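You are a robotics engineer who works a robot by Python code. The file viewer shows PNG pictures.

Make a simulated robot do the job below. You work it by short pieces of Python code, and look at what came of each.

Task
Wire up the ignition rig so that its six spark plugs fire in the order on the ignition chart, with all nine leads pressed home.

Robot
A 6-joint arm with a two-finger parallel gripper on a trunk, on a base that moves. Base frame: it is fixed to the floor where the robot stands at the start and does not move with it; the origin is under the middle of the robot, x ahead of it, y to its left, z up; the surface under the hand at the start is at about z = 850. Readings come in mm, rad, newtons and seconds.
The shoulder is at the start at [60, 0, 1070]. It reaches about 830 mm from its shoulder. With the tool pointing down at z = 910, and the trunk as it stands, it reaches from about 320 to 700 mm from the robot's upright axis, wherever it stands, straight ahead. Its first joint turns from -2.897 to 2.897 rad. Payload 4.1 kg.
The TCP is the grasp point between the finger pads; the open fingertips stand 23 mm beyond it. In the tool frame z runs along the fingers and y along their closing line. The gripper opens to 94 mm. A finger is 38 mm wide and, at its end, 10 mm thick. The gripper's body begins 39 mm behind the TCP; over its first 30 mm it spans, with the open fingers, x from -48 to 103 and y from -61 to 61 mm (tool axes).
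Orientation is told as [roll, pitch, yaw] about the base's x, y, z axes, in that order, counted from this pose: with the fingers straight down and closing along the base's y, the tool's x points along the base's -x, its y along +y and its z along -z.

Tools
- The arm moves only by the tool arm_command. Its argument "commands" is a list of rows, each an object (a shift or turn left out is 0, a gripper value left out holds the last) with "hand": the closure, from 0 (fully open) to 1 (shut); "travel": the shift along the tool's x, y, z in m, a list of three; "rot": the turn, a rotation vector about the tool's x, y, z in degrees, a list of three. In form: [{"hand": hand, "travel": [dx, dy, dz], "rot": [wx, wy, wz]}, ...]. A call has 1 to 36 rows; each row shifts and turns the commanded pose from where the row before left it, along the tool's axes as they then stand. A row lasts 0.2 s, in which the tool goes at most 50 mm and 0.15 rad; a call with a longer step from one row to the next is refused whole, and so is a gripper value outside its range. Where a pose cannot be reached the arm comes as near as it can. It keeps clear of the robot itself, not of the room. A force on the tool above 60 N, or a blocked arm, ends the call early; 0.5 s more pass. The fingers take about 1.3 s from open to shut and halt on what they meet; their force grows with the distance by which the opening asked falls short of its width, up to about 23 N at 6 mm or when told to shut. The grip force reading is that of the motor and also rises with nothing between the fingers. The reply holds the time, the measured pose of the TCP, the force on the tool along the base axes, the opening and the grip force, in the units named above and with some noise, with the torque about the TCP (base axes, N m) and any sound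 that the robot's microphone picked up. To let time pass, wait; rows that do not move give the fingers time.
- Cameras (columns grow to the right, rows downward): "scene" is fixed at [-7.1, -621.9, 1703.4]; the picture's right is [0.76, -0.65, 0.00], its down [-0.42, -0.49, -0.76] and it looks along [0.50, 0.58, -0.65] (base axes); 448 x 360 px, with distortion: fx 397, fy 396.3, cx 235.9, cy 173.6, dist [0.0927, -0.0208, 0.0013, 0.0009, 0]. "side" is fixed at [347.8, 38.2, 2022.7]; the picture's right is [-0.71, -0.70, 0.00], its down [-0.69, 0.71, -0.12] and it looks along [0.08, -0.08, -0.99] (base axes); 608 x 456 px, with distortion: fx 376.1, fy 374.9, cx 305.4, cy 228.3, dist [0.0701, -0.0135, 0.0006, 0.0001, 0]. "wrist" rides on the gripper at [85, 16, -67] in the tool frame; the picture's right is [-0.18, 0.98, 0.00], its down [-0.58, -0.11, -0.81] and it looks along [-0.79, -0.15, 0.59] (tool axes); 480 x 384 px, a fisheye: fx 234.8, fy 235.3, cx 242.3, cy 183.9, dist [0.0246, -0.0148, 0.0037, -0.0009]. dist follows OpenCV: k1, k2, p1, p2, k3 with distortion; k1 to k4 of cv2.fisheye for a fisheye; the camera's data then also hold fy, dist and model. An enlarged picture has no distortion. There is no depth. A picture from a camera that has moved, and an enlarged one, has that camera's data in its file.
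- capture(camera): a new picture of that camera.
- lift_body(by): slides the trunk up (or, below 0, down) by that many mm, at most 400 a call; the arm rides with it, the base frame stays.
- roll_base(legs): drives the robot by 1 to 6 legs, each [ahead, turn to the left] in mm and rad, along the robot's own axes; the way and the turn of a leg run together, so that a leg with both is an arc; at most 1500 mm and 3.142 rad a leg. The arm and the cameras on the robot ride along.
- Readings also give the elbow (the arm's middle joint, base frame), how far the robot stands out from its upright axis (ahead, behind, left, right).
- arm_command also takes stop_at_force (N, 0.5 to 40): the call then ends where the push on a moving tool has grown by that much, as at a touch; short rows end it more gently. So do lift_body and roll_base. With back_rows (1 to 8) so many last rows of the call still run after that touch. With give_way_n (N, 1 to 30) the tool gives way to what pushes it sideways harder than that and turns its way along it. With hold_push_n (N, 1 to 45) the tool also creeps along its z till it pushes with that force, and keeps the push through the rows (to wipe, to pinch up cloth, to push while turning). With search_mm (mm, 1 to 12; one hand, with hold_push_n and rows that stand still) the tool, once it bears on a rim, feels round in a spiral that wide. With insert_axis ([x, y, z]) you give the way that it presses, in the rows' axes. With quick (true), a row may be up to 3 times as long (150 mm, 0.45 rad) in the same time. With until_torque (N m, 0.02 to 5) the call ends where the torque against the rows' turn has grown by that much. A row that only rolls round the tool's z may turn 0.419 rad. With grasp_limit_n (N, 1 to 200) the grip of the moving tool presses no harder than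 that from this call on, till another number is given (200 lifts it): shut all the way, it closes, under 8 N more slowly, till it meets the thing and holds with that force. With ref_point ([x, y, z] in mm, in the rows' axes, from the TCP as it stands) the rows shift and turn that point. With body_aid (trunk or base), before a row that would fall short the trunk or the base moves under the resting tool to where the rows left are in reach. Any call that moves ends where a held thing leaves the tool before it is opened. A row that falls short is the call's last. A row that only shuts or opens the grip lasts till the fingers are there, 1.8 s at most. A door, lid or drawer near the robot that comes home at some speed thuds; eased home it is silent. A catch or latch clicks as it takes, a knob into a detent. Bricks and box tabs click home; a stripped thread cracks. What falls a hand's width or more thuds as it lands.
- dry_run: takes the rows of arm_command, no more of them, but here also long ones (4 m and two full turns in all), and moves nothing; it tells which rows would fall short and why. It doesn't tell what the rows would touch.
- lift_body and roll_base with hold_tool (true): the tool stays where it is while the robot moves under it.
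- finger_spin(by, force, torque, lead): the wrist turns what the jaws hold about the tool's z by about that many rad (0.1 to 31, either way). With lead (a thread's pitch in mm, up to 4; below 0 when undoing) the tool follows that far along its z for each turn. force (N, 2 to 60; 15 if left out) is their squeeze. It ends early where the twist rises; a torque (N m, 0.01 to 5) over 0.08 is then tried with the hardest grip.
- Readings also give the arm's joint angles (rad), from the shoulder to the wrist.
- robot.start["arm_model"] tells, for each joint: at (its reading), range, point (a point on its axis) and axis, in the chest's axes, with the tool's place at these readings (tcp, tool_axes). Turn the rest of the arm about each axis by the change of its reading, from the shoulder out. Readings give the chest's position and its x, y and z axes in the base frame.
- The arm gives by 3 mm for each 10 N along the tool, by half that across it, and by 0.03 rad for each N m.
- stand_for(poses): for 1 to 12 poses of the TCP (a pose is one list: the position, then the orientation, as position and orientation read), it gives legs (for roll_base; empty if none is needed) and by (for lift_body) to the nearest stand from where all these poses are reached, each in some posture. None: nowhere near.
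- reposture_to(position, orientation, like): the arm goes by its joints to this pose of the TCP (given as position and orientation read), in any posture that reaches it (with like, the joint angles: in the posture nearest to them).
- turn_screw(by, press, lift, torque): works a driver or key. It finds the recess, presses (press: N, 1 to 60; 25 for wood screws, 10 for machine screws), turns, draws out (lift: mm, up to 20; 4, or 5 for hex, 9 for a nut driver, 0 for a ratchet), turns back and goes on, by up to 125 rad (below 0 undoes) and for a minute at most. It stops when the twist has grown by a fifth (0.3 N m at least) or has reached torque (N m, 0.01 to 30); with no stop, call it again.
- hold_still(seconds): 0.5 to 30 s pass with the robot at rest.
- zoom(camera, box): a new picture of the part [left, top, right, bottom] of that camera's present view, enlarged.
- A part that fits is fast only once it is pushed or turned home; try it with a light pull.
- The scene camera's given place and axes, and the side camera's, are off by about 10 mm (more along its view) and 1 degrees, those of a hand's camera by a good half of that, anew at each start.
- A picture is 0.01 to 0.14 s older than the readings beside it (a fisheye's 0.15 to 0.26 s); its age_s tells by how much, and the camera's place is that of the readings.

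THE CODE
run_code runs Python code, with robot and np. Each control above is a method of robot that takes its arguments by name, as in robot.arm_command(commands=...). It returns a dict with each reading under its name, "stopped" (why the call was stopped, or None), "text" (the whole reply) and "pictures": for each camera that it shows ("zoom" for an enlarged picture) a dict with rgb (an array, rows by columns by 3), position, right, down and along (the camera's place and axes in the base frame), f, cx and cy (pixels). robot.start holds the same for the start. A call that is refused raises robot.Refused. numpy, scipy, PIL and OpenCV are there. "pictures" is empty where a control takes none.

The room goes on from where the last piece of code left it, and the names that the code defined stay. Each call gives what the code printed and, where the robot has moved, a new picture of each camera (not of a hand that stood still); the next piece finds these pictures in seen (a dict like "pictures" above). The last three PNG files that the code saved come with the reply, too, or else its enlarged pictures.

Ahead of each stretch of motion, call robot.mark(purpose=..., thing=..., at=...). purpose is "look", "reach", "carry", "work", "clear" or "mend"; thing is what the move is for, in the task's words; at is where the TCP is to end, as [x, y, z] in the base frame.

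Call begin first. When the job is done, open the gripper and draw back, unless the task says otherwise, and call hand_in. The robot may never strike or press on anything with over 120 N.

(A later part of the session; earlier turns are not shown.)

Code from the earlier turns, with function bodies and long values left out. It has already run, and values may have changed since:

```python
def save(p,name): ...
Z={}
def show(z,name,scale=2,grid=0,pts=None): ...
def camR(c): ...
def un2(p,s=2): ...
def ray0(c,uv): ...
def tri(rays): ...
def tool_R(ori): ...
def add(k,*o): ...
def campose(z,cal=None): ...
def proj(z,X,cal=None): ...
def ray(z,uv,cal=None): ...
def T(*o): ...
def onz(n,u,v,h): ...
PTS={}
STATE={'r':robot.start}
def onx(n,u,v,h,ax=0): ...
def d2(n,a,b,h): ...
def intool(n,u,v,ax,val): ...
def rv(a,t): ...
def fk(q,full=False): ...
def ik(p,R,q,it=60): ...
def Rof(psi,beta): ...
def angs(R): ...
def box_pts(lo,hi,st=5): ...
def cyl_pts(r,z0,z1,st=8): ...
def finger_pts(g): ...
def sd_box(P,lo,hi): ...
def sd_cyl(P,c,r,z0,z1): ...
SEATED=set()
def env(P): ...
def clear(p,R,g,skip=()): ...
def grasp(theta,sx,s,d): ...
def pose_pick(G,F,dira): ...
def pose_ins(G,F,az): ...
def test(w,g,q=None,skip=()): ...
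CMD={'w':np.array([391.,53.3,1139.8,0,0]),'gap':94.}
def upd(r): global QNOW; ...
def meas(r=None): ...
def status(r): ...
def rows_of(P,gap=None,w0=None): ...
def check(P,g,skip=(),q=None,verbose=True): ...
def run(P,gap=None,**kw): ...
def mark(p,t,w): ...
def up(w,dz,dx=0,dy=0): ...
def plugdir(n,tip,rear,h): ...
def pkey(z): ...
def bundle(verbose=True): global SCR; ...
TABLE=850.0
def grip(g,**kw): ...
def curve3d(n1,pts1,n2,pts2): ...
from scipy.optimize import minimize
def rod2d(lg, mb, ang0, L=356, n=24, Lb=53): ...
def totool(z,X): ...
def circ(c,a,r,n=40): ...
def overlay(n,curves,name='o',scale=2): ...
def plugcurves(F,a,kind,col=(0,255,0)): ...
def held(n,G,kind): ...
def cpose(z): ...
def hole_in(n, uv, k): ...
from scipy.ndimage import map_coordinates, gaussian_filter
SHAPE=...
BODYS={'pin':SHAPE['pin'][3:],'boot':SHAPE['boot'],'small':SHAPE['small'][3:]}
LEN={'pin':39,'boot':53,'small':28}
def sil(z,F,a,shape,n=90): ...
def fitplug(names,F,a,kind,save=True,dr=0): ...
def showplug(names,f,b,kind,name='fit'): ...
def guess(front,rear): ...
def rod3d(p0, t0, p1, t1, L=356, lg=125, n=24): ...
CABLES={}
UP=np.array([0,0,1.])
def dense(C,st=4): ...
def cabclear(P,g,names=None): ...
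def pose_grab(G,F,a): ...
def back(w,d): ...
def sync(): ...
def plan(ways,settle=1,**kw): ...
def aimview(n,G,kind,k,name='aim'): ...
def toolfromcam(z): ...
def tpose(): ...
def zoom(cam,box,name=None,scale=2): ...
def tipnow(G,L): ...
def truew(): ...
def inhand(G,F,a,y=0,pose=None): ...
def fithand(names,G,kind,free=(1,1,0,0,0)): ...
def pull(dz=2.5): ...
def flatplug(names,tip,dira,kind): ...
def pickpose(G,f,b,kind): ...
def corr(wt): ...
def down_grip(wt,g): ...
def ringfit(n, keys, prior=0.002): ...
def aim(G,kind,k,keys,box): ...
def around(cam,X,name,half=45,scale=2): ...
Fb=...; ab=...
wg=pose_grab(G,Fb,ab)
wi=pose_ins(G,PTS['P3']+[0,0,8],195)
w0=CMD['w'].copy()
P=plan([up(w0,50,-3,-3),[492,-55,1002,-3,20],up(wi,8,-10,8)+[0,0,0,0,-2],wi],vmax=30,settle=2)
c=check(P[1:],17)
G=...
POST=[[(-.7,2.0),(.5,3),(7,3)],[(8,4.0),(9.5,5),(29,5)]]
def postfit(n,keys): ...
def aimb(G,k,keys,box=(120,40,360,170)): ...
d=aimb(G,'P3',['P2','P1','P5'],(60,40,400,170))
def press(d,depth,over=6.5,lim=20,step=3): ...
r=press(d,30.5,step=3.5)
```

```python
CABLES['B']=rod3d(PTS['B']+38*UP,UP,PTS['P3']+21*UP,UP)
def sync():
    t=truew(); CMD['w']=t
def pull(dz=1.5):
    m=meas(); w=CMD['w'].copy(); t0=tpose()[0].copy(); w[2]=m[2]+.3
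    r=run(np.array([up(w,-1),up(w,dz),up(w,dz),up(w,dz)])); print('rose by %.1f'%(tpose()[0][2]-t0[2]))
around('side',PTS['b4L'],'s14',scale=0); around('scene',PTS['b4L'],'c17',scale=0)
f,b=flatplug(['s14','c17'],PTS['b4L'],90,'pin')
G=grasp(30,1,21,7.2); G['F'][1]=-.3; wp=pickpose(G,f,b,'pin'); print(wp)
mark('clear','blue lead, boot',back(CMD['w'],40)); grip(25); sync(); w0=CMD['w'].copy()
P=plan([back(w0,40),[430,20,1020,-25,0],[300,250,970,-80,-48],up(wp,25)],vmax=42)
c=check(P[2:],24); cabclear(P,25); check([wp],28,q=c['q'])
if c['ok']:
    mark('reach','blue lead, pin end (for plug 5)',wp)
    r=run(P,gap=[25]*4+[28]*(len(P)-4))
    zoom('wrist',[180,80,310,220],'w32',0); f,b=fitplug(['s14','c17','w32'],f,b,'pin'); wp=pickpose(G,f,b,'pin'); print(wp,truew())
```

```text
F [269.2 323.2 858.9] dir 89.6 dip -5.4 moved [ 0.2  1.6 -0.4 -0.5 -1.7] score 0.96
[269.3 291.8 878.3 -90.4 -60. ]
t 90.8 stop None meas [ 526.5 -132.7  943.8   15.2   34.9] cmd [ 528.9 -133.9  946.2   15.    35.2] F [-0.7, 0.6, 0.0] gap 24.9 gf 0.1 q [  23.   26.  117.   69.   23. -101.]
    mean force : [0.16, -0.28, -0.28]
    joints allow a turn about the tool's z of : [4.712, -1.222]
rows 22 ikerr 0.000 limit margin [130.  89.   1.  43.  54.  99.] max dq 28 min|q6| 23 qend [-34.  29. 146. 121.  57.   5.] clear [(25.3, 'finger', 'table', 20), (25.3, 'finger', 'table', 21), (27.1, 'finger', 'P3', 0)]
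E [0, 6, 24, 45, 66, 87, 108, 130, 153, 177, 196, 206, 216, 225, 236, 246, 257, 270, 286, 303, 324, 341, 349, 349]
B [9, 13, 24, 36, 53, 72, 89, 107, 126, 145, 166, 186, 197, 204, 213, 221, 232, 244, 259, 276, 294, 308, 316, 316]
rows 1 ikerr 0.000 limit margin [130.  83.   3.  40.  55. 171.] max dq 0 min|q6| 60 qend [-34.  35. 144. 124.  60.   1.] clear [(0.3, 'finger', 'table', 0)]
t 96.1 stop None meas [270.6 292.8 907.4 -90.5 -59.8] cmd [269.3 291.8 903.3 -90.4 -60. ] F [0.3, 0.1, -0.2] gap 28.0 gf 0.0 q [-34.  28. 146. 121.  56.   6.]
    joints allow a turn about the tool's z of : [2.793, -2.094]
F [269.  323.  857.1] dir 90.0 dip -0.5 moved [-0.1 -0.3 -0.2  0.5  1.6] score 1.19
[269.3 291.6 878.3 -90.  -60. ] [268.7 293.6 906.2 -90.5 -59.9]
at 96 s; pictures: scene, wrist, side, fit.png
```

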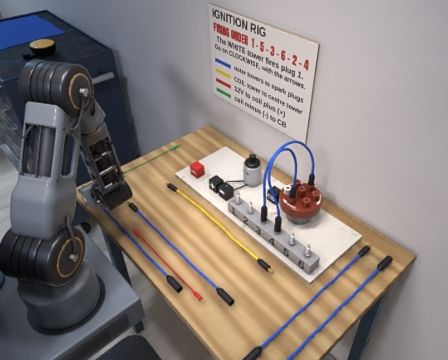

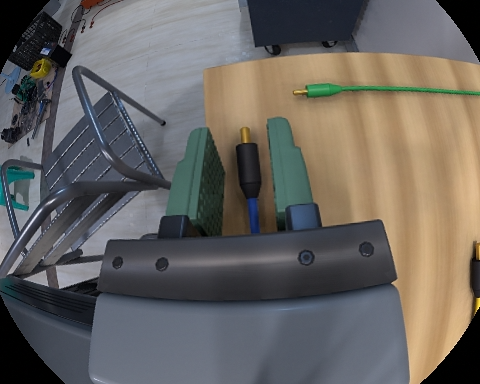

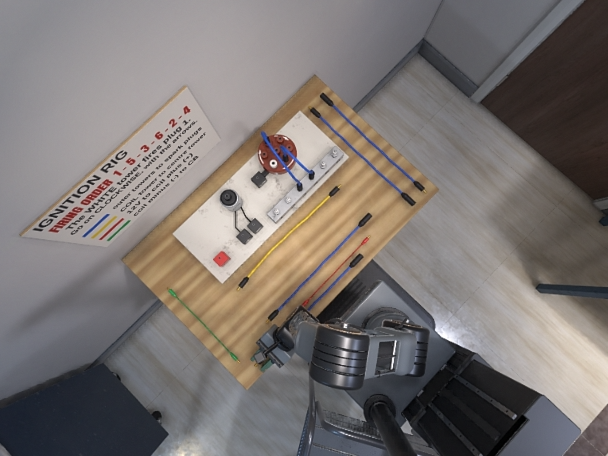

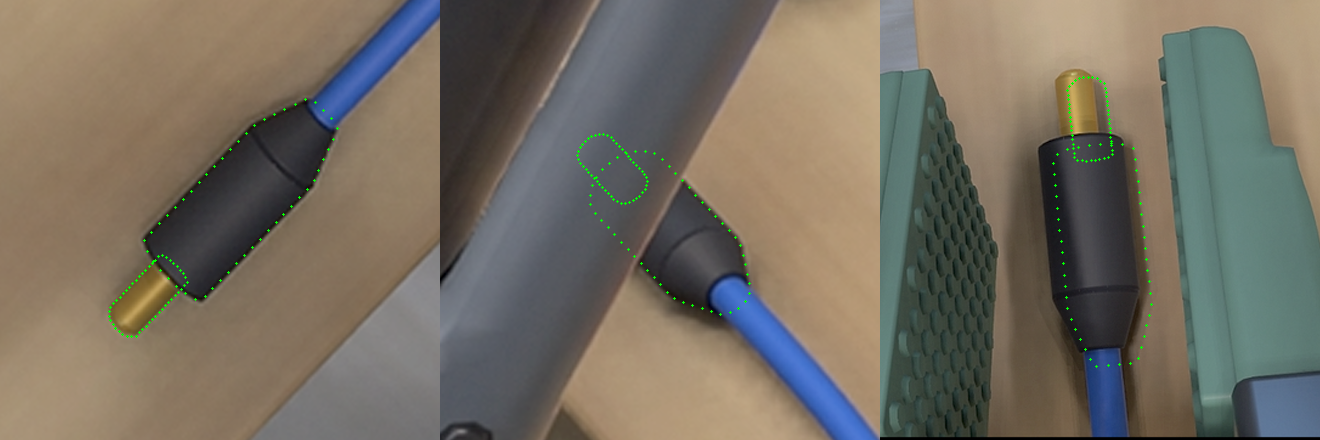

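```python
def fitflat(n,f,b,kind):
    z=Z[n]; ims=[gaussian_filter(np.sqrt(z['rgb'][...,c].astype(float)),.7) for c in range(3)]; h=TABLE+BODYS[kind][0][1]; d0=np.arctan2(b[1],b[0]); L=LEN[kind]
    C=f-b*L/2
    def pose(x):
        a=np.array([np.cos(d0+x[2]/20),np.sin(d0+x[2]/20),0]); return np.array([C[0]+x[0],C[1]+x[1],h])+a*L/2,a
    def score(x,wmm):
        F,a=pose(x); tot=0; w=max(1.,wmm*z['f']/abs((F-campose(z)[0])@campose(z)[1][:,2]))
        for shape,wt,np_ in [(BODYS[kind],1,90)]+([(SHAPE[kind][:3],.5,40)] if kind!='boot' else []):
            p,nn=sil(z,F,a,shape,np_); d=0
            for im in ims: d=d+(map_coordinates(im,(p+w*nn).T[::-1],order=1,mode='nearest')-map_coordinates(im,(p-w*nn).T[::-1],order=1,mode='nearest'))**2
            tot+=wt*np.tanh(np.sqrt(d)/6).mean()
        return -tot
    x=min([np.array([i,j,0.]) for i in np.arange(-3.6,3.7,1.2) for j in np.arange(-3.6,3.7,1.2)],key=lambda x:score(x,1))
    for wmm,st in [(.7,.6),(.3,.3)]:
        x=minimize(score,x,args=(wmm,),method='Nelder-Mead',options=dict(initial_simplex=np.vstack([x,x+st*np.eye(3)]),xatol=.03,fatol=1e-4,maxfev=200)).x
    F,a=pose(x); showplug([n],F,a,kind); print('flat F',F,'dir %.1f'%np.degrees(np.arctan2(a[1],a[0])),'moved',x); return F,a
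def touch_grip(G,wt,g,kind):
    w=corr(wt); run(plan([up(w,3)],settle=0,vmax=14),gap=g)
    r=run(np.array([up(w,z) for z in (1.5,0,-1,-2,-3,-4)]),stop_at_force=2.5); print('true',truew(),'aim',wt)
    r=grip(0)
    # the fingertip corner is on the table, so the plug's axis lies one radius above it
    p,R=tpose(); a=R.T@np.array([*R[:2,2],0]); a/=np.linalg.norm(a); a[1]=0; th=np.degrees(np.arctan2(a[0],a[2]))
    s=(G['F']-np.array([-19,0,23.]))@G['a']; G2=grasp(th,1,s,BODYS[kind][0][1]+DK); G2['F'][1]=-.3
    zoom('wrist',[190,80,310,220],'wh',0); G2=fithand(['wh'],G2,kind); overlay('wh',held('wh',G2,kind),'o1'); return G2
DK=0.2
f,b=fitflat('w32',f,b,'pin'); wp=pickpose(G,f,b,'pin')
G=touch_grip(G,wp,24,'pin')
```

```text
flat F [266.8 325.1 857.5] dir 90.0 moved [-2.2  2.1 -0. ]
t 97.2 stop None meas [267.8 292.7 882.5 -90.2 -59.8] cmd [267.7 291.9 878.3 -90.  -60. ] F [0.3, -0.4, -0.6] gap 23.8 gf 0.0 q [-34.  34. 144. 123.  59.   1.]
    joints allow a turn about the tool's z of : [2.967, -1.745]
t 99.0 stop stopped in row 6: the force on the tool changed by as much as was asked; the commanded pose now lies on the row's line, as far along as the tool got meas [267.8 292.6 878.3 -90.  -60. ] cmd [267.8 292.6 878.3 -90.  -60. ] F [0.4, 0.7, -0.1] gap 23.7 gf 0.1 q [-34.  35. 144. 124.  59.   1.]
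    joints allow a turn about the tool's z of : [2.967, -1.745]
    stopped in row 6 : the force on the tool changed by as much as was asked; the commanded pose now lies on the row's line, as far along as the tool got
true [266.9 292.9 876.5 -90.1 -59.8] aim [267.1 293.7 878.3 -90.  -60. ]
t 99.7 stop None meas [267.7 292.7 878.3 -90.1 -59.8] cmd [267.8 292.6 878.3 -90.  -60. ] F [0.1, 0.5, 0.3] gap 14.8 gf 22.8 q [-34.  35. 144. 124.  59.   1.]
    mean force : [0.08, -0.54, 0.2]
    joints allow a turn about the tool's z of : [2.967, -1.745]
in hand F [-1.2 -0.4 38.3] theta 30.2 moved [-0.1  1.1]
at 100 s; pictures: scene, wrist, side, fit.png, o1.png
```

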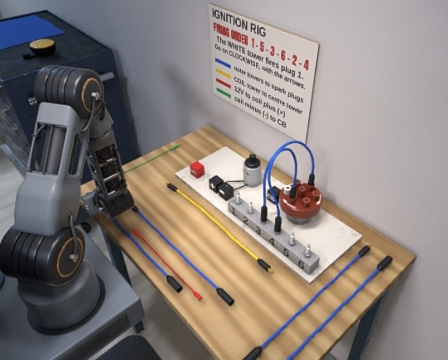

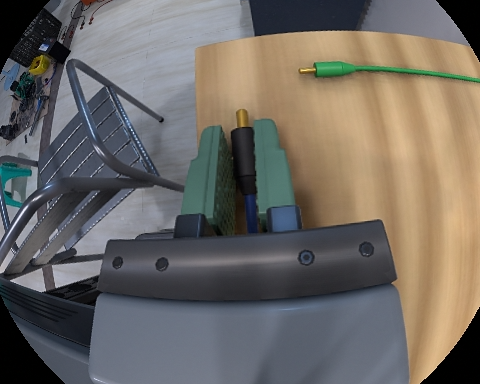

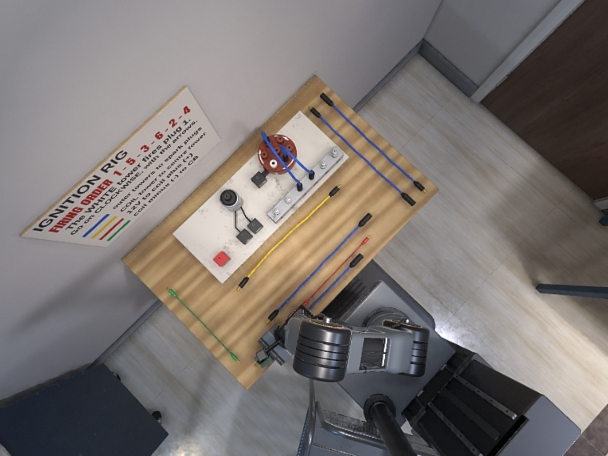

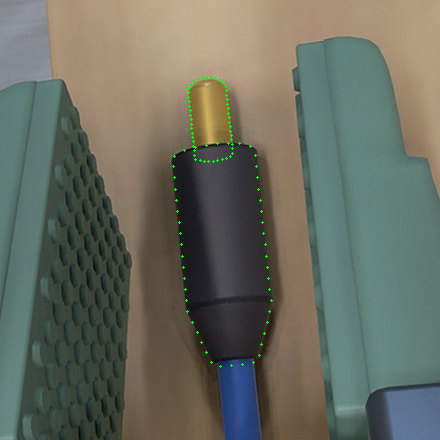

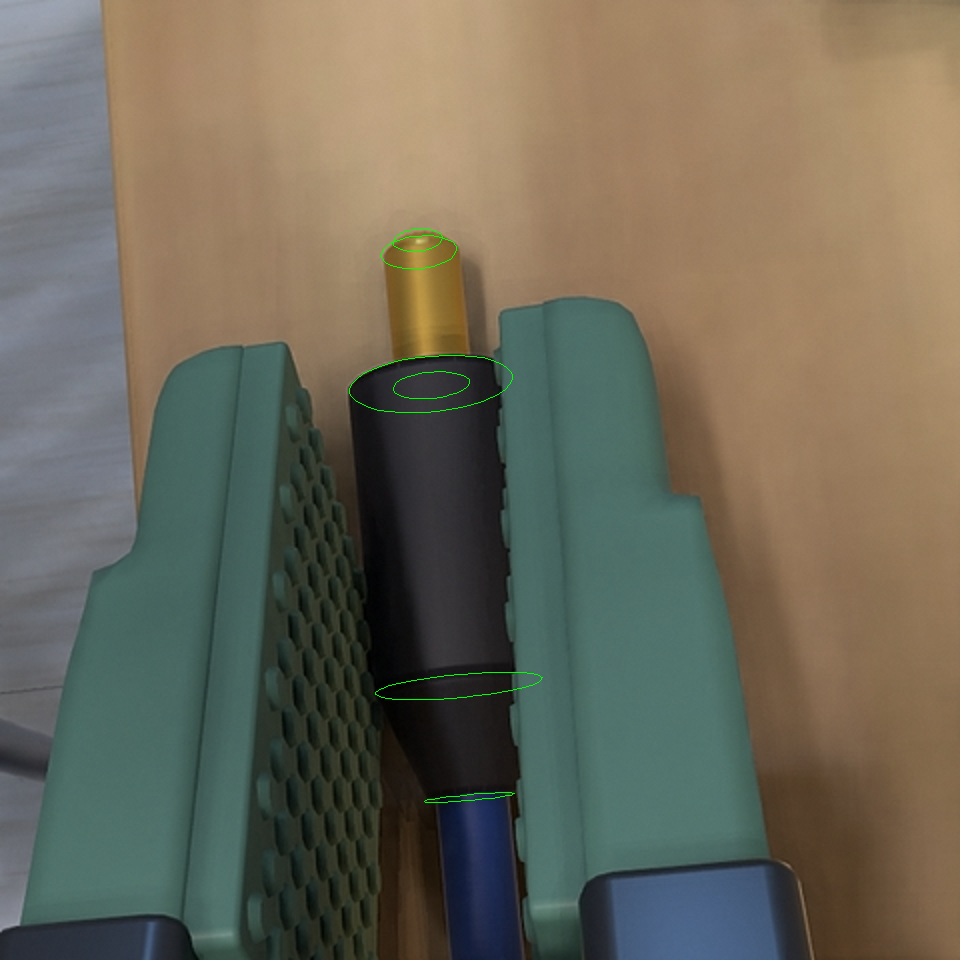

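```python
DK=0.9; n_=np.array([-G['a'][2],0,G['a'][0]]); G['F']=G['F']-.7*n_; G=fithand(['wh'],G,'pin')
sync(); w0=CMD['w'].copy(); wi=pose_ins(G,PTS['A']+[0,0,14+8],90); print(wi)
P=plan([up(w0,45,8,10)+[0,0,0,0,6],[370,245,1085,-98,-25],[510,140,1120,-105,-3],[630,10,1090,-100,8],[672,-80,1035,-92,25],wi],vmax=30,wmax=6,settle=2)
c=check(P[2:],15); cabclear(P,15)
if c['ok']:
    mark('carry','blue lead, pin end to the tower for plug 5',wi)
    r=run(P)
    d=aim(G,'pin','A',['W','M'],[170,30,300,145])
```

```text
in hand F [-0.8 -0.3 37.7] theta 30.2 moved [ 0.1 -0.3]
[ 678.5 -102.6 1012.1  -90.    30.2]
rows 28 ikerr 0.000 limit margin [127.  61.   4.  51.  30.  50.] max dq 18 min|q6| 33 qend [  1.  57.  46. -31.  78.  96.] clear [(17.6, 'finger', 'B', 25), (17.6, 'finger', 'B', 26), (17.6, 'finger', 'B', 27)]
E [356, 358, 358, 357, 356, 355, 354, 354, 353, 349, 343, 335, 319, 300, 279, 258, 236, 213, 192, 170, 151, 132, 112, 90, 68, 51, 44, 42, 42, 42]
B [322, 325, 327, 328, 329, 331, 333, 335, 336, 334, 324, 307, 288, 269, 251, 231, 210, 190, 169, 149, 130, 111, 92, 73, 55, 40, 27, 20, 20, 20]
t 105.9 stop None meas [ 678.7 -102.3 1013.7  -89.8   30.2] cmd [ 678.5 -102.6 1012.1  -90.    30.2] F [0.3, -0.3, -0.6] gap 14.8 gf 23.1 q [  1.  57.  46. -31.  78.  95.]
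    mean force : [-0.31, -0.53, -0.13]
    joints allow a turn about the tool's z of : [1.222, -4.538]
ring shift [-0.1  1.1 -0.4] [1.7 0.3 0.8]
offset [ 0.6  1.  -8.4] tilt [0.1 0. ]
at 106 s; pictures: scene, wrist, side, aim.png
```

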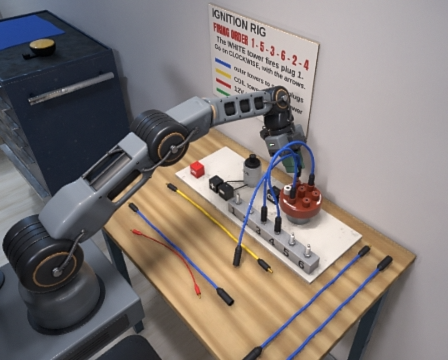

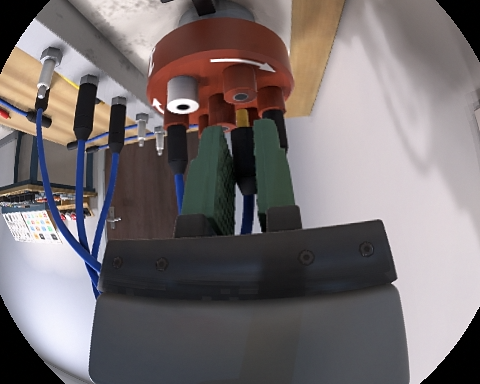

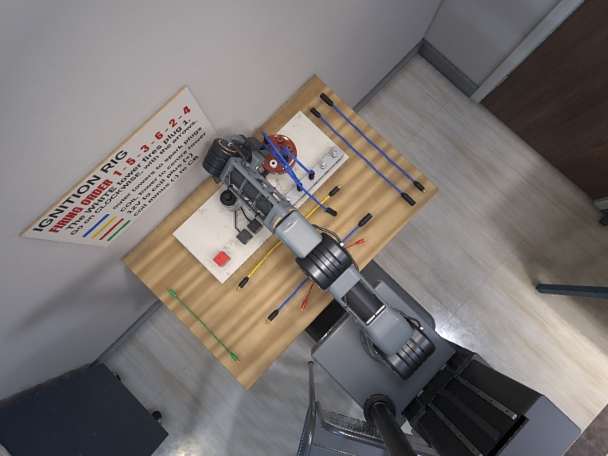

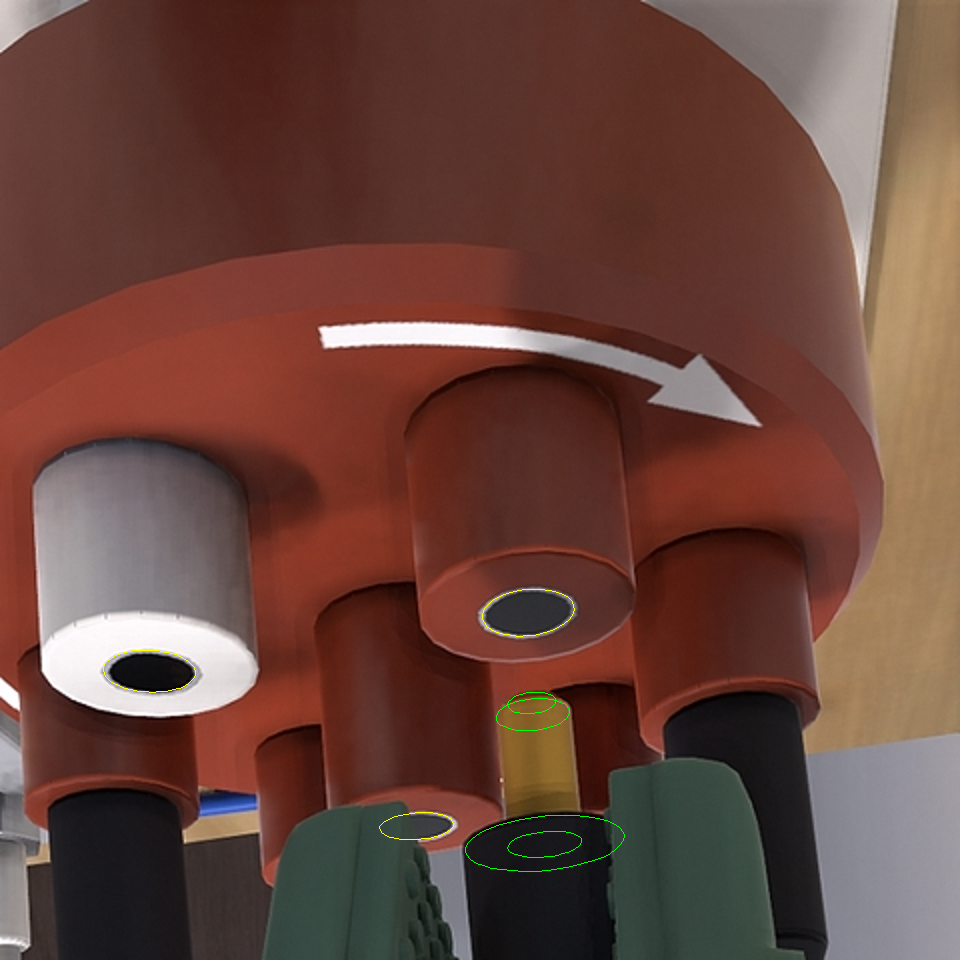

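```python
mark('work','press the blue lead into the tower for plug 5',up(CMD['w'],d[2]-14))
r=press(d*[1,.7,1],14,step=2.5)
zoom('wrist',[205,90,285,165],'w33')
if r.get('heard'): pull(); SEATED.add('A')
around('side',(440,-160,880),'s15',half=90); around('scene',(440,-160,900),'c18',half=90)
```

```text
t 108.9 stop None meas [ 679.7 -101.8  990.3  -89.9   30.4] cmd [ 679.  -101.9  983.2  -90.    30.2] F [-3.2, 0.1, 9.0] gap 14.8 gf 22.9 q [  1.  59.  47. -32.  76.  97.]
    mean force : [-2.43, -0.51, 9.53]
    joints allow a turn about the tool's z of : [1.222, -4.712]
    heard : snap
went 22.6 of 22.4
t 109.8 stop None meas [ 679.8 -102.2  990.6  -89.9   29.9] cmd [ 679.  -101.9  992.1  -90.    30.2] F [-1.1, 0.0, -5.6] gap 14.8 gf 23.2 q [  1.  58.  47. -31.  76.  97.]
    mean force : [-0.86, 0.1, -4.69]
    joints allow a turn about the tool's z of : [1.222, -4.712]
rose by 0.9
at 110 s; pictures: scene, wrist, side, w33.png, s15.png, c18.png
```

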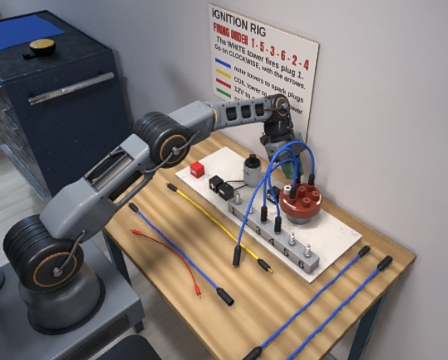

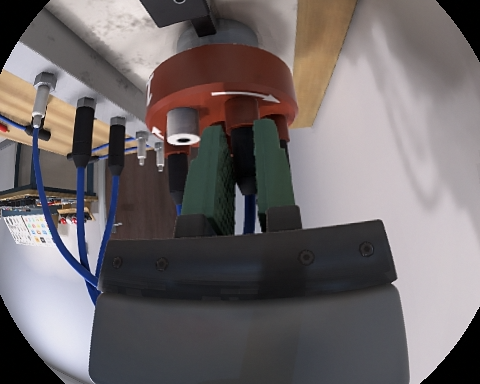

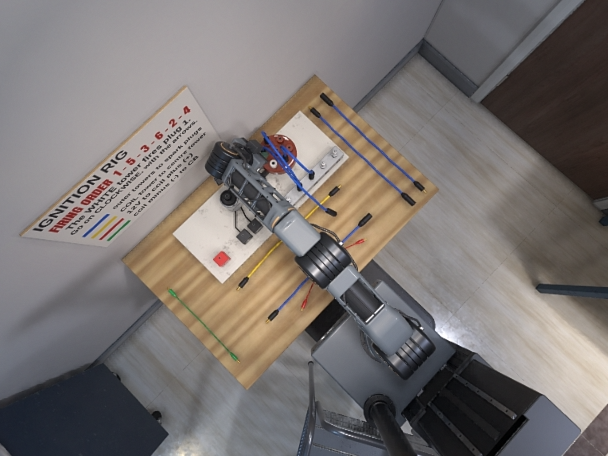

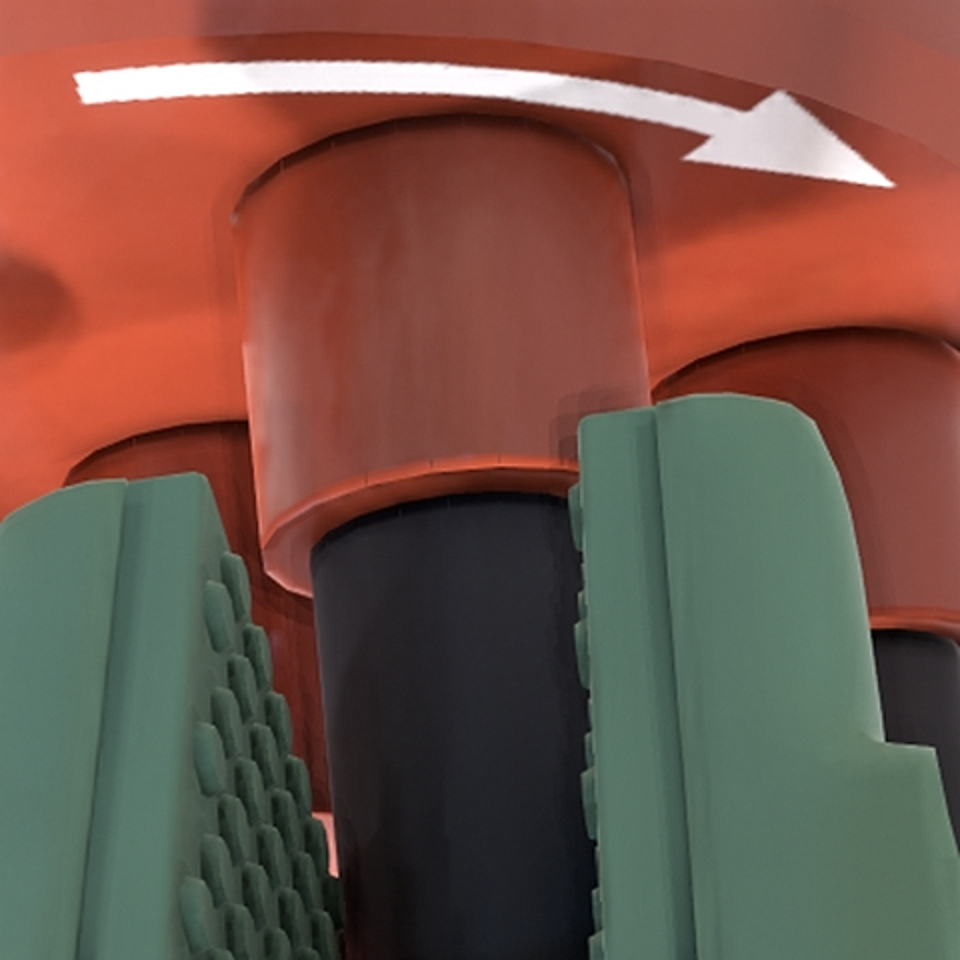

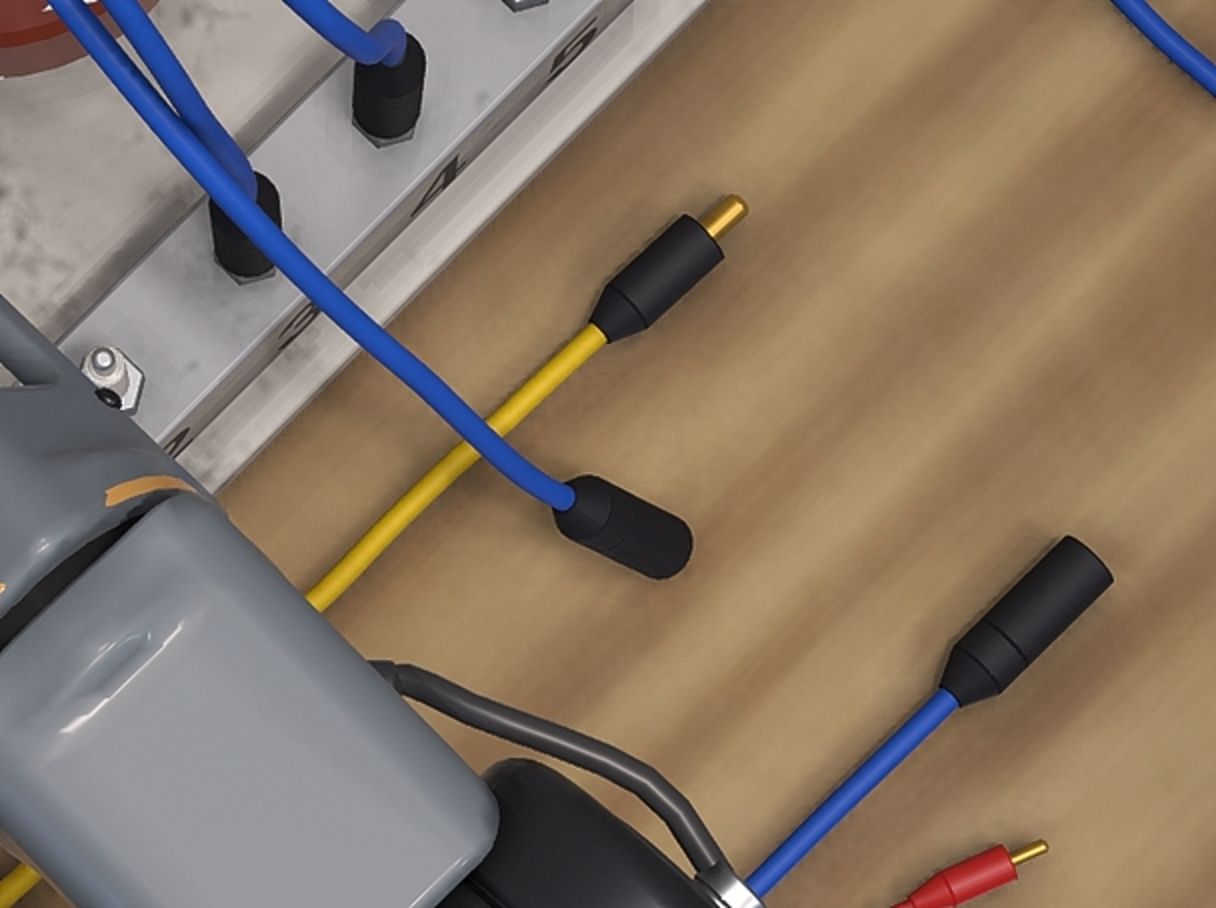

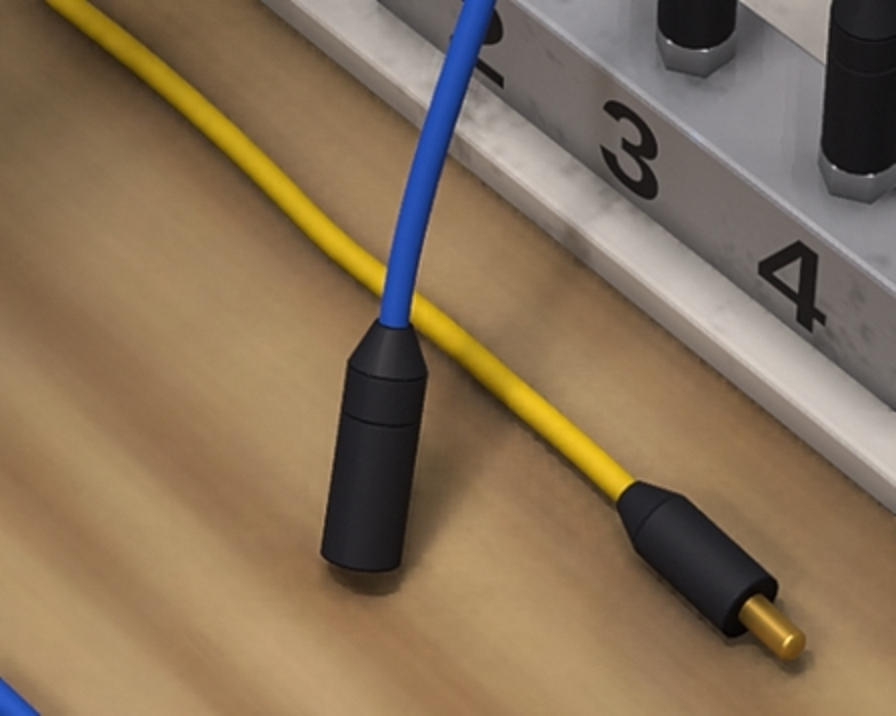

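```python
f,a=guess([('s15',660,548),('c18',361,552)],[('s15',566,497),('c18',396,324)])
Fb,ab=fitplug(['s15','c18'],f,a,'boot')
CABLES['A']=rod3d(PTS['A']+38*UP,UP,Fb-52*ab,-ab)
G=grasp(35,1,27,11); G['F'][1]=-.3
wg=pose_grab(G,Fb,ab); print(wg)
mark('clear','blue lead, pin end',back(CMD['w'],35)); grip(22); sync(); w0=CMD['w'].copy()
P=plan([back(w0,35),[610,-30,1060,-65,20],[470,-55,1030,-15,8],[412,-135,975,wg[3]-4,wg[4]],back(wg,40)],vmax=40)
c=check(P[2:],24); cabclear(P,26); check([wg],32,q=c['q'])
if c['ok']:
    mark('reach','blue lead, boot (for plug 5)',wg)
    r=run(P,gap=[22]*4+[32]*(len(P)-4))
    zoom('wrist',[180,50,310,180],'w34',0); around('scene',Fb,'c19',scale=0)
    Fb,ab=fitplug(['w34','c19'],Fb,ab,'boot')
```

```text
guess len 50.6 [0.2 0.2] [0.2 0.2]
F [ 416.5 -156.5  854.6] dir -147.0 dip 56.3 moved [-0.7 -0.3 -0.8 -0.3  0.4] score 1.43
[ 420.2 -153.8  893.5   33.     1.3]
t 111.0 stop None meas [ 679.9 -102.2  990.8  -90.    29.9] cmd [ 679.  -101.9  992.1  -90.    30.2] F [1.0, -0.4, -0.6] gap 21.7 gf 0.0 q [  1.  58.  47. -31.  75.  97.]
    mean force : [-0.59, 0.01, -0.85]
    joints allow a turn about the tool's z of : [1.222, -4.712]
rows 20 ikerr 0.000 limit margin [140.  70.  26. 136.  40.  79.] max dq 10 min|q6| 39 qend [ 24.  21. 120.   2.  39. -58.] clear [(46.0, 'finger', 'A', 0), (60.1, 'finger', 'table', 18), (60.1, 'finger', 'table', 19)]
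E [41, 50, 64, 76, 85, 91, 93, 93, 93, 89, 86, 84, 81, 78, 74, 70, 66, 62, 55, 49, 47, 47]
B [26, 40, 62, 70, 70, 66, 60, 57, 56, 55, 58, 64, 67, 68, 69, 70, 73, 75, 75, 72, 70, 70]
A [8, 10, 30, 41, 47, 47, 44, 41, 37, 34, 32, 32, 32, 30, 29, 28, 28, 29, 25, 16, 13, 13]
rows 1 ikerr 0.000 limit margin [140.  91.  27. 162.  82. 114.] max dq 0 min|q6| 33 qend [ 24.  27. 120.   2.  33. -58.] clear [(20.1, 'finger', 'table', 0)]
t 115.8 stop None meas [ 424.3 -151.8  933.8   32.8    1.5] cmd [ 419.5 -154.2  933.5   33.     1.3] F [0.4, 0.4, -0.2] gap 31.6 gf 0.1 q [ 23.  21. 119.   2.  39. -58.]
    joints allow a turn about the tool's z of : [4.014, -1.92]
F [ 416.3 -157.   855.2] dir -146.7 dip 58.7 moved [-1.  -0.9  1.2  1.1  0.1] score 1.22
at 116 s; pictures: scene, wrist, side, fit.png
```

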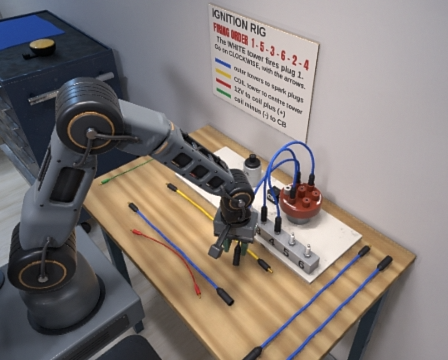

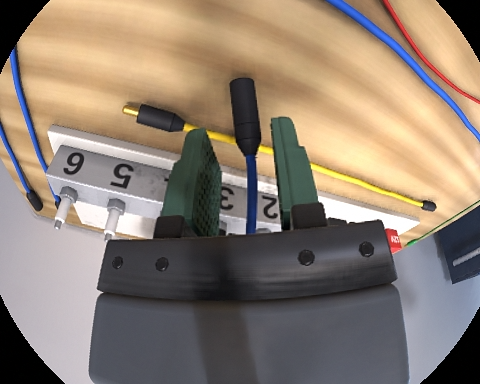

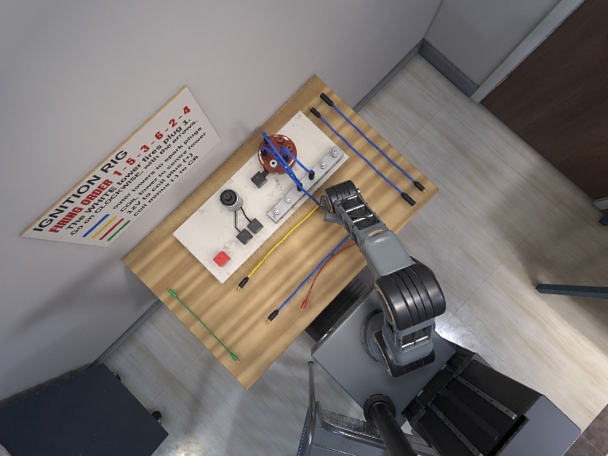

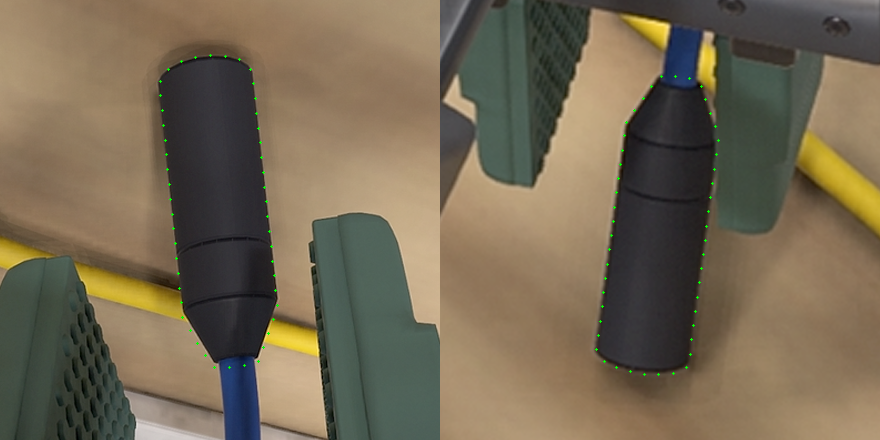

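```python
F1,a1=fitplug(['s15','c18'],*guess([('s15',660,548),('c18',361,552)],[('s15',566,497),('c18',396,324)]),'boot',save=False)
showplug(['w34','c19','c18'],F1,a1,'boot','fit2')
print(truew())
def cablefor(w,G,kind,k,L=356,lg=125):
    R=Rof(*w[3:]); a=R@G['a']; rear=np.array(w[:3])+R@G['F']-a*LEN[kind]
    p0=PTS[k]+UP*(21 if k[0]=='P' and k!='PL' else (28 if L<300 else 38)); return rod3d(p0,UP,rear,-a,L=L,lg=lg)
def over(C,names):
    # height of the cable over each arch where they cross, seen from above
    out={}
    for k in names:
        A=dense(CABLES[k],3); D=dense(C,3); dd=np.linalg.norm(A[:,None,:2]-D[None,:,:2],axis=2); i,j=np.unravel_index(dd.argmin(),dd.shape)
        out[k]=(round(float(dd.min())),round(float(D[j,2]-A[i,2])),A[i].round().tolist())
    return out
for w in [(470,-140,1100,30,10),(490,-170,1140,30,10),(500,-210,1130,32,15),(505,-240,1100,35,20),(520,-238,1030,35,30),(525,-240,942,35,35)]:
    C=cablefor(np.array(w,float),G,'boot','A'); print(w,'apex',C[C[:,2].argmax()],over(C,['B','E']))
```

```text
guess len 50.6 [0.2 0.2] [0.2 0.2]
F [ 416.5 -156.5  854.6] dir -147.0 dip 56.3 moved [-0.7 -0.3 -0.8 -0.3  0.4] score 1.43
[ 423.  -153.4  932.9   32.8    1.4]
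(470, -140, 1100, 30, 10) apex [ 578.7 -106.8 1174.7] {'B': (17, 158, [540.0, -130.0, 1004.0]), 'E': (49, 123, [624.0, -154.0, 1042.0])}
(490, -170, 1140, 30, 10) apex [ 589.6 -129.4 1198.4] {'B': (0, 100, [572.0, -135.0, 1097.0]), 'E': (30, 68, [520.0, -186.0, 1081.0])}
(500, -210, 1130, 32, 15) apex [ 590.9 -160.1 1195.1] {'B': (0, 73, [624.0, -143.0, 1113.0]), 'E': (1, 67, [571.0, -171.0, 1124.0])}
(505, -240, 1100, 35, 20) apex [ 595.4 -178.1 1179.5] {'B': (1, 51, [642.0, -146.0, 1109.0]), 'E': (4, 129, [624.0, -154.0, 1042.0])}
(520, -238, 1030, 35, 30) apex [ 604.4 -177.  1151.5] {'B': (1, 28, [644.0, -146.0, 1108.0]), 'E': (7, 106, [624.0, -154.0, 1042.0])}
(525, -240, 942, 35, 35) apex [ 606.5 -178.1 1108.9] {'B': (0, -14, [647.0, -147.0, 1107.0]), 'E': (8, 63, [624.0, -154.0, 1042.0])}
at 116 s; pictures: fit2.png
```

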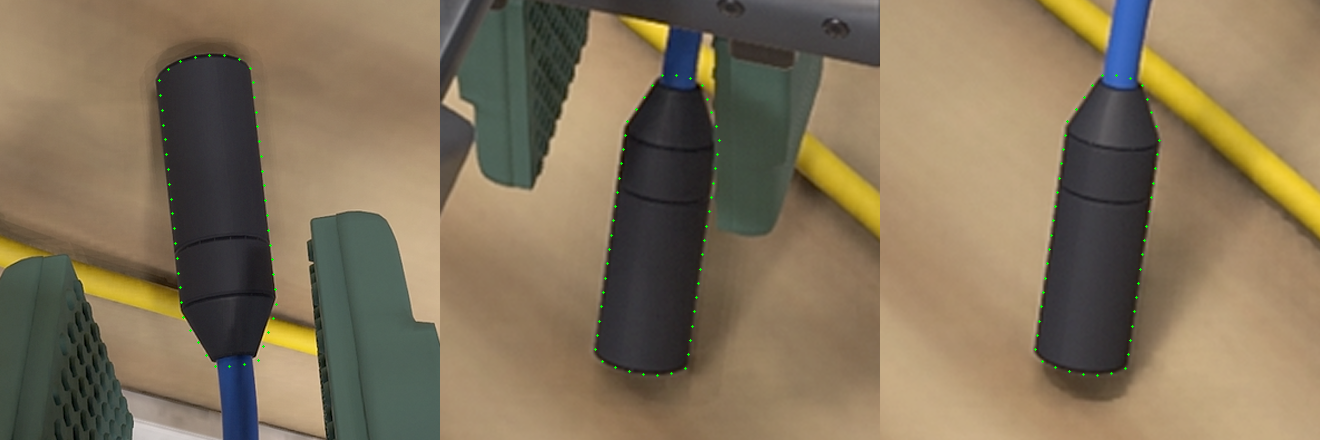

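```python
Fb,ab=F1,a1; sync()
wg=pose_grab(G,Fb,ab); down_grip(wg,28)
G=inhand(G,Fb,ab); zoom('wrist',[190,80,310,220],'wh',0); G=fithand(['wh'],G,'boot'); overlay('wh',held('wh',G,'boot'),'o1')
sync(); wi=pose_ins(G,PTS['P5']+[0,0,8],210); w0=CMD['w'].copy()
P=plan([up(w0,60,4,6),[455,-150,1085,30,8],[490,-215,1105,30,16],up(wi,40,-10,-4)+[0,0,0,0,-5],wi],vmax=32,settle=2)
c=check(P[1:],17); cabclear(P,17,['E','B'])
if c['ok'] and STATE['r']['finger_gap']>15.5:
    mark('carry','blue lead, boot to spark plug 5',wi)
    r=run(P)
    zoom('wrist',[190,80,310,220],'wh',0); G=fithand(['wh'],G,'boot'); d=aimb(G,'P5',['P6'],(90,30,300,170))
```

```text
t 117.2 stop None meas [ 418.5 -153.1  896.4   33.1    1.4] cmd [ 420.2 -153.8  893.5   33.     1.3] F [-0.4, -0.9, 0.3] gap 27.6 gf 0.1 q [ 24.  26. 120.   2.  33. -59.]
    joints allow a turn about the tool's z of : [4.014, -1.92]
t 118.0 stop None meas [ 418.5 -153.   896.4   33.1    1.4] cmd [ 420.2 -153.8  893.5   33.     1.3] F [-0.6, 0.1, 0.0] gap 16.6 gf 22.8 q [ 24.  26. 120.   2.  33. -59.]
    mean force : [0.25, 0.03, -0.15]
    joints allow a turn about the tool's z of : [4.014, -1.92]
off plane y -0.4, 0.0 deg
in hand F [ 2.7  0.  40.5] theta 35.1
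in hand F [ 3.4 -0.1 41.5] theta 35.1 moved [-0.1  1.3]
rows 16 ikerr 0.000 limit margin [126.  87.  27. 116.  52.  71.] max dq 8 min|q6| 37 qend [  38.   31.   99.   48.   46. -101.] clear [(23.2, 'finger', 'P4', 13), (23.2, 'finger', 'P4', 14), (23.2, 'finger', 'P4', 15)]
E [46, 49, 43, 39, 33, 30, 33, 23, 12, 11, 14, 22, 23, 22, 22, 22, 22]
B [72, 70, 67, 64, 66, 71, 66, 63, 67, 74, 77, 80, 80, 77, 74, 74, 74]
t 121.8 stop None meas [ 525.8 -237.1  983.6   30.4   35. ] cmd [ 523.3 -239.8  982.9   30.    35.1] F [-0.4, 0.1, -0.1] gap 16.7 gf 23.1 q [  37.   31.   99.   47.   46. -100.]
    mean force : [-0.25, -0.1, -0.53]
    joints allow a turn about the tool's z of : [4.712, -1.222]
in hand F [ 3.4 -0.  41.5] theta 35.1 moved [ 0.  -0.1]
post shift [0.4 0.2 0.4] [0.8 1.1]
offset [-0.6 -2.3 -8.8] tilt [-0.  -0.2]
at 122 s; pictures: scene, wrist, side, o1.png, aim.png
```

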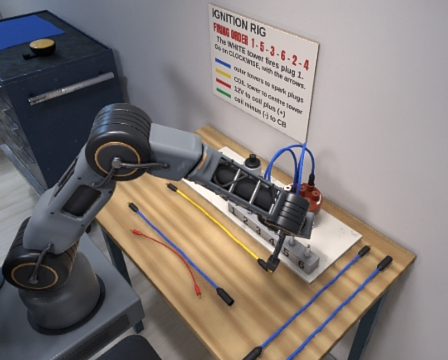

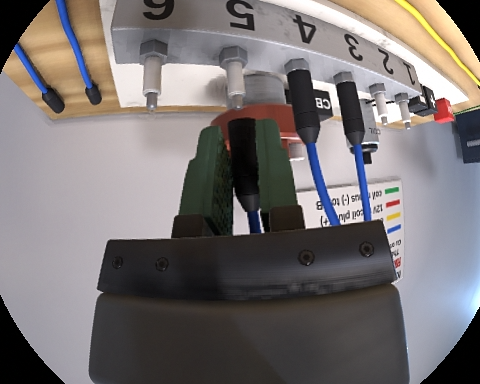

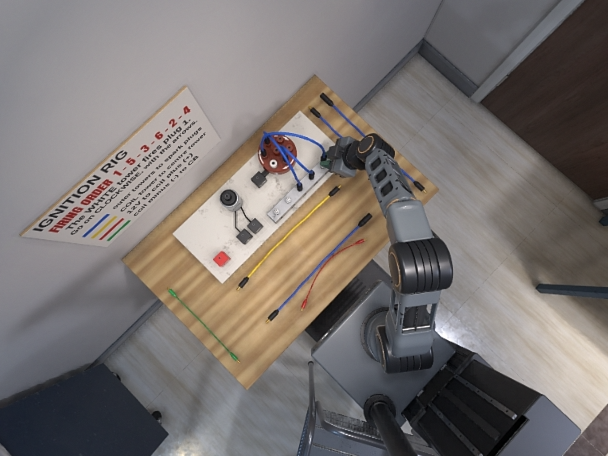

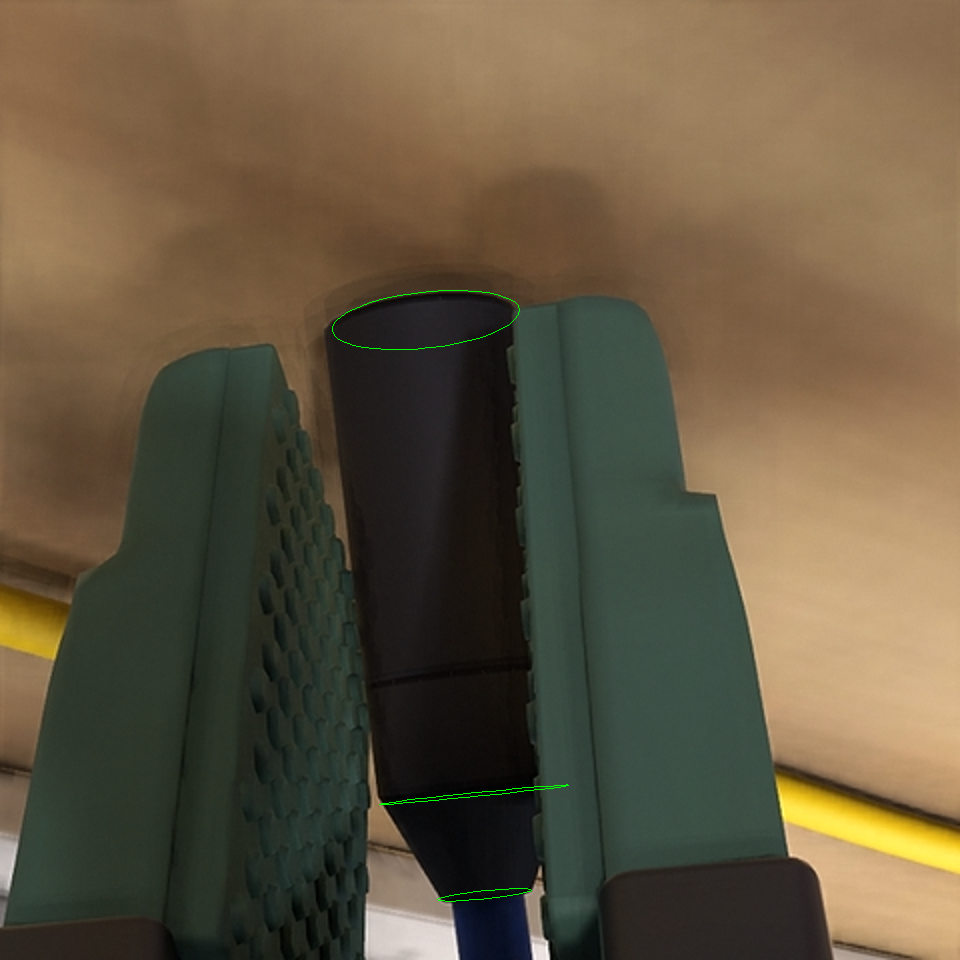

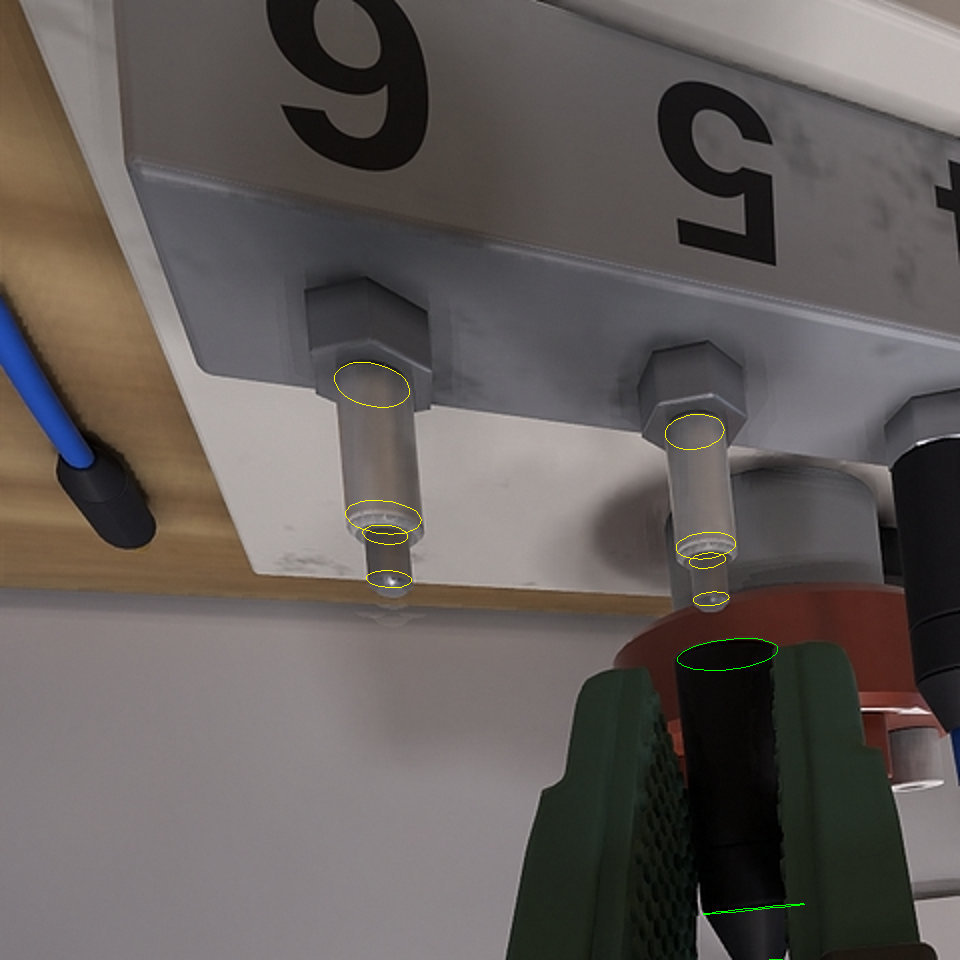

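```python
around('side',tipnow(G,-40),'s16',scale=0)
G2=fithand(['wh'],G,'boot',free=(1,1,1,0,0))
overlay('s16',held('s16',G,'boot')+[(c,(255,0,0)) for c,_ in held('s16',G2,'boot')],'o2')
```

```text
in hand F [ 1.  -1.  44.5] theta 35.1 moved [-1.   1.1  3.7]
at 122 s; pictures: o2.png
```

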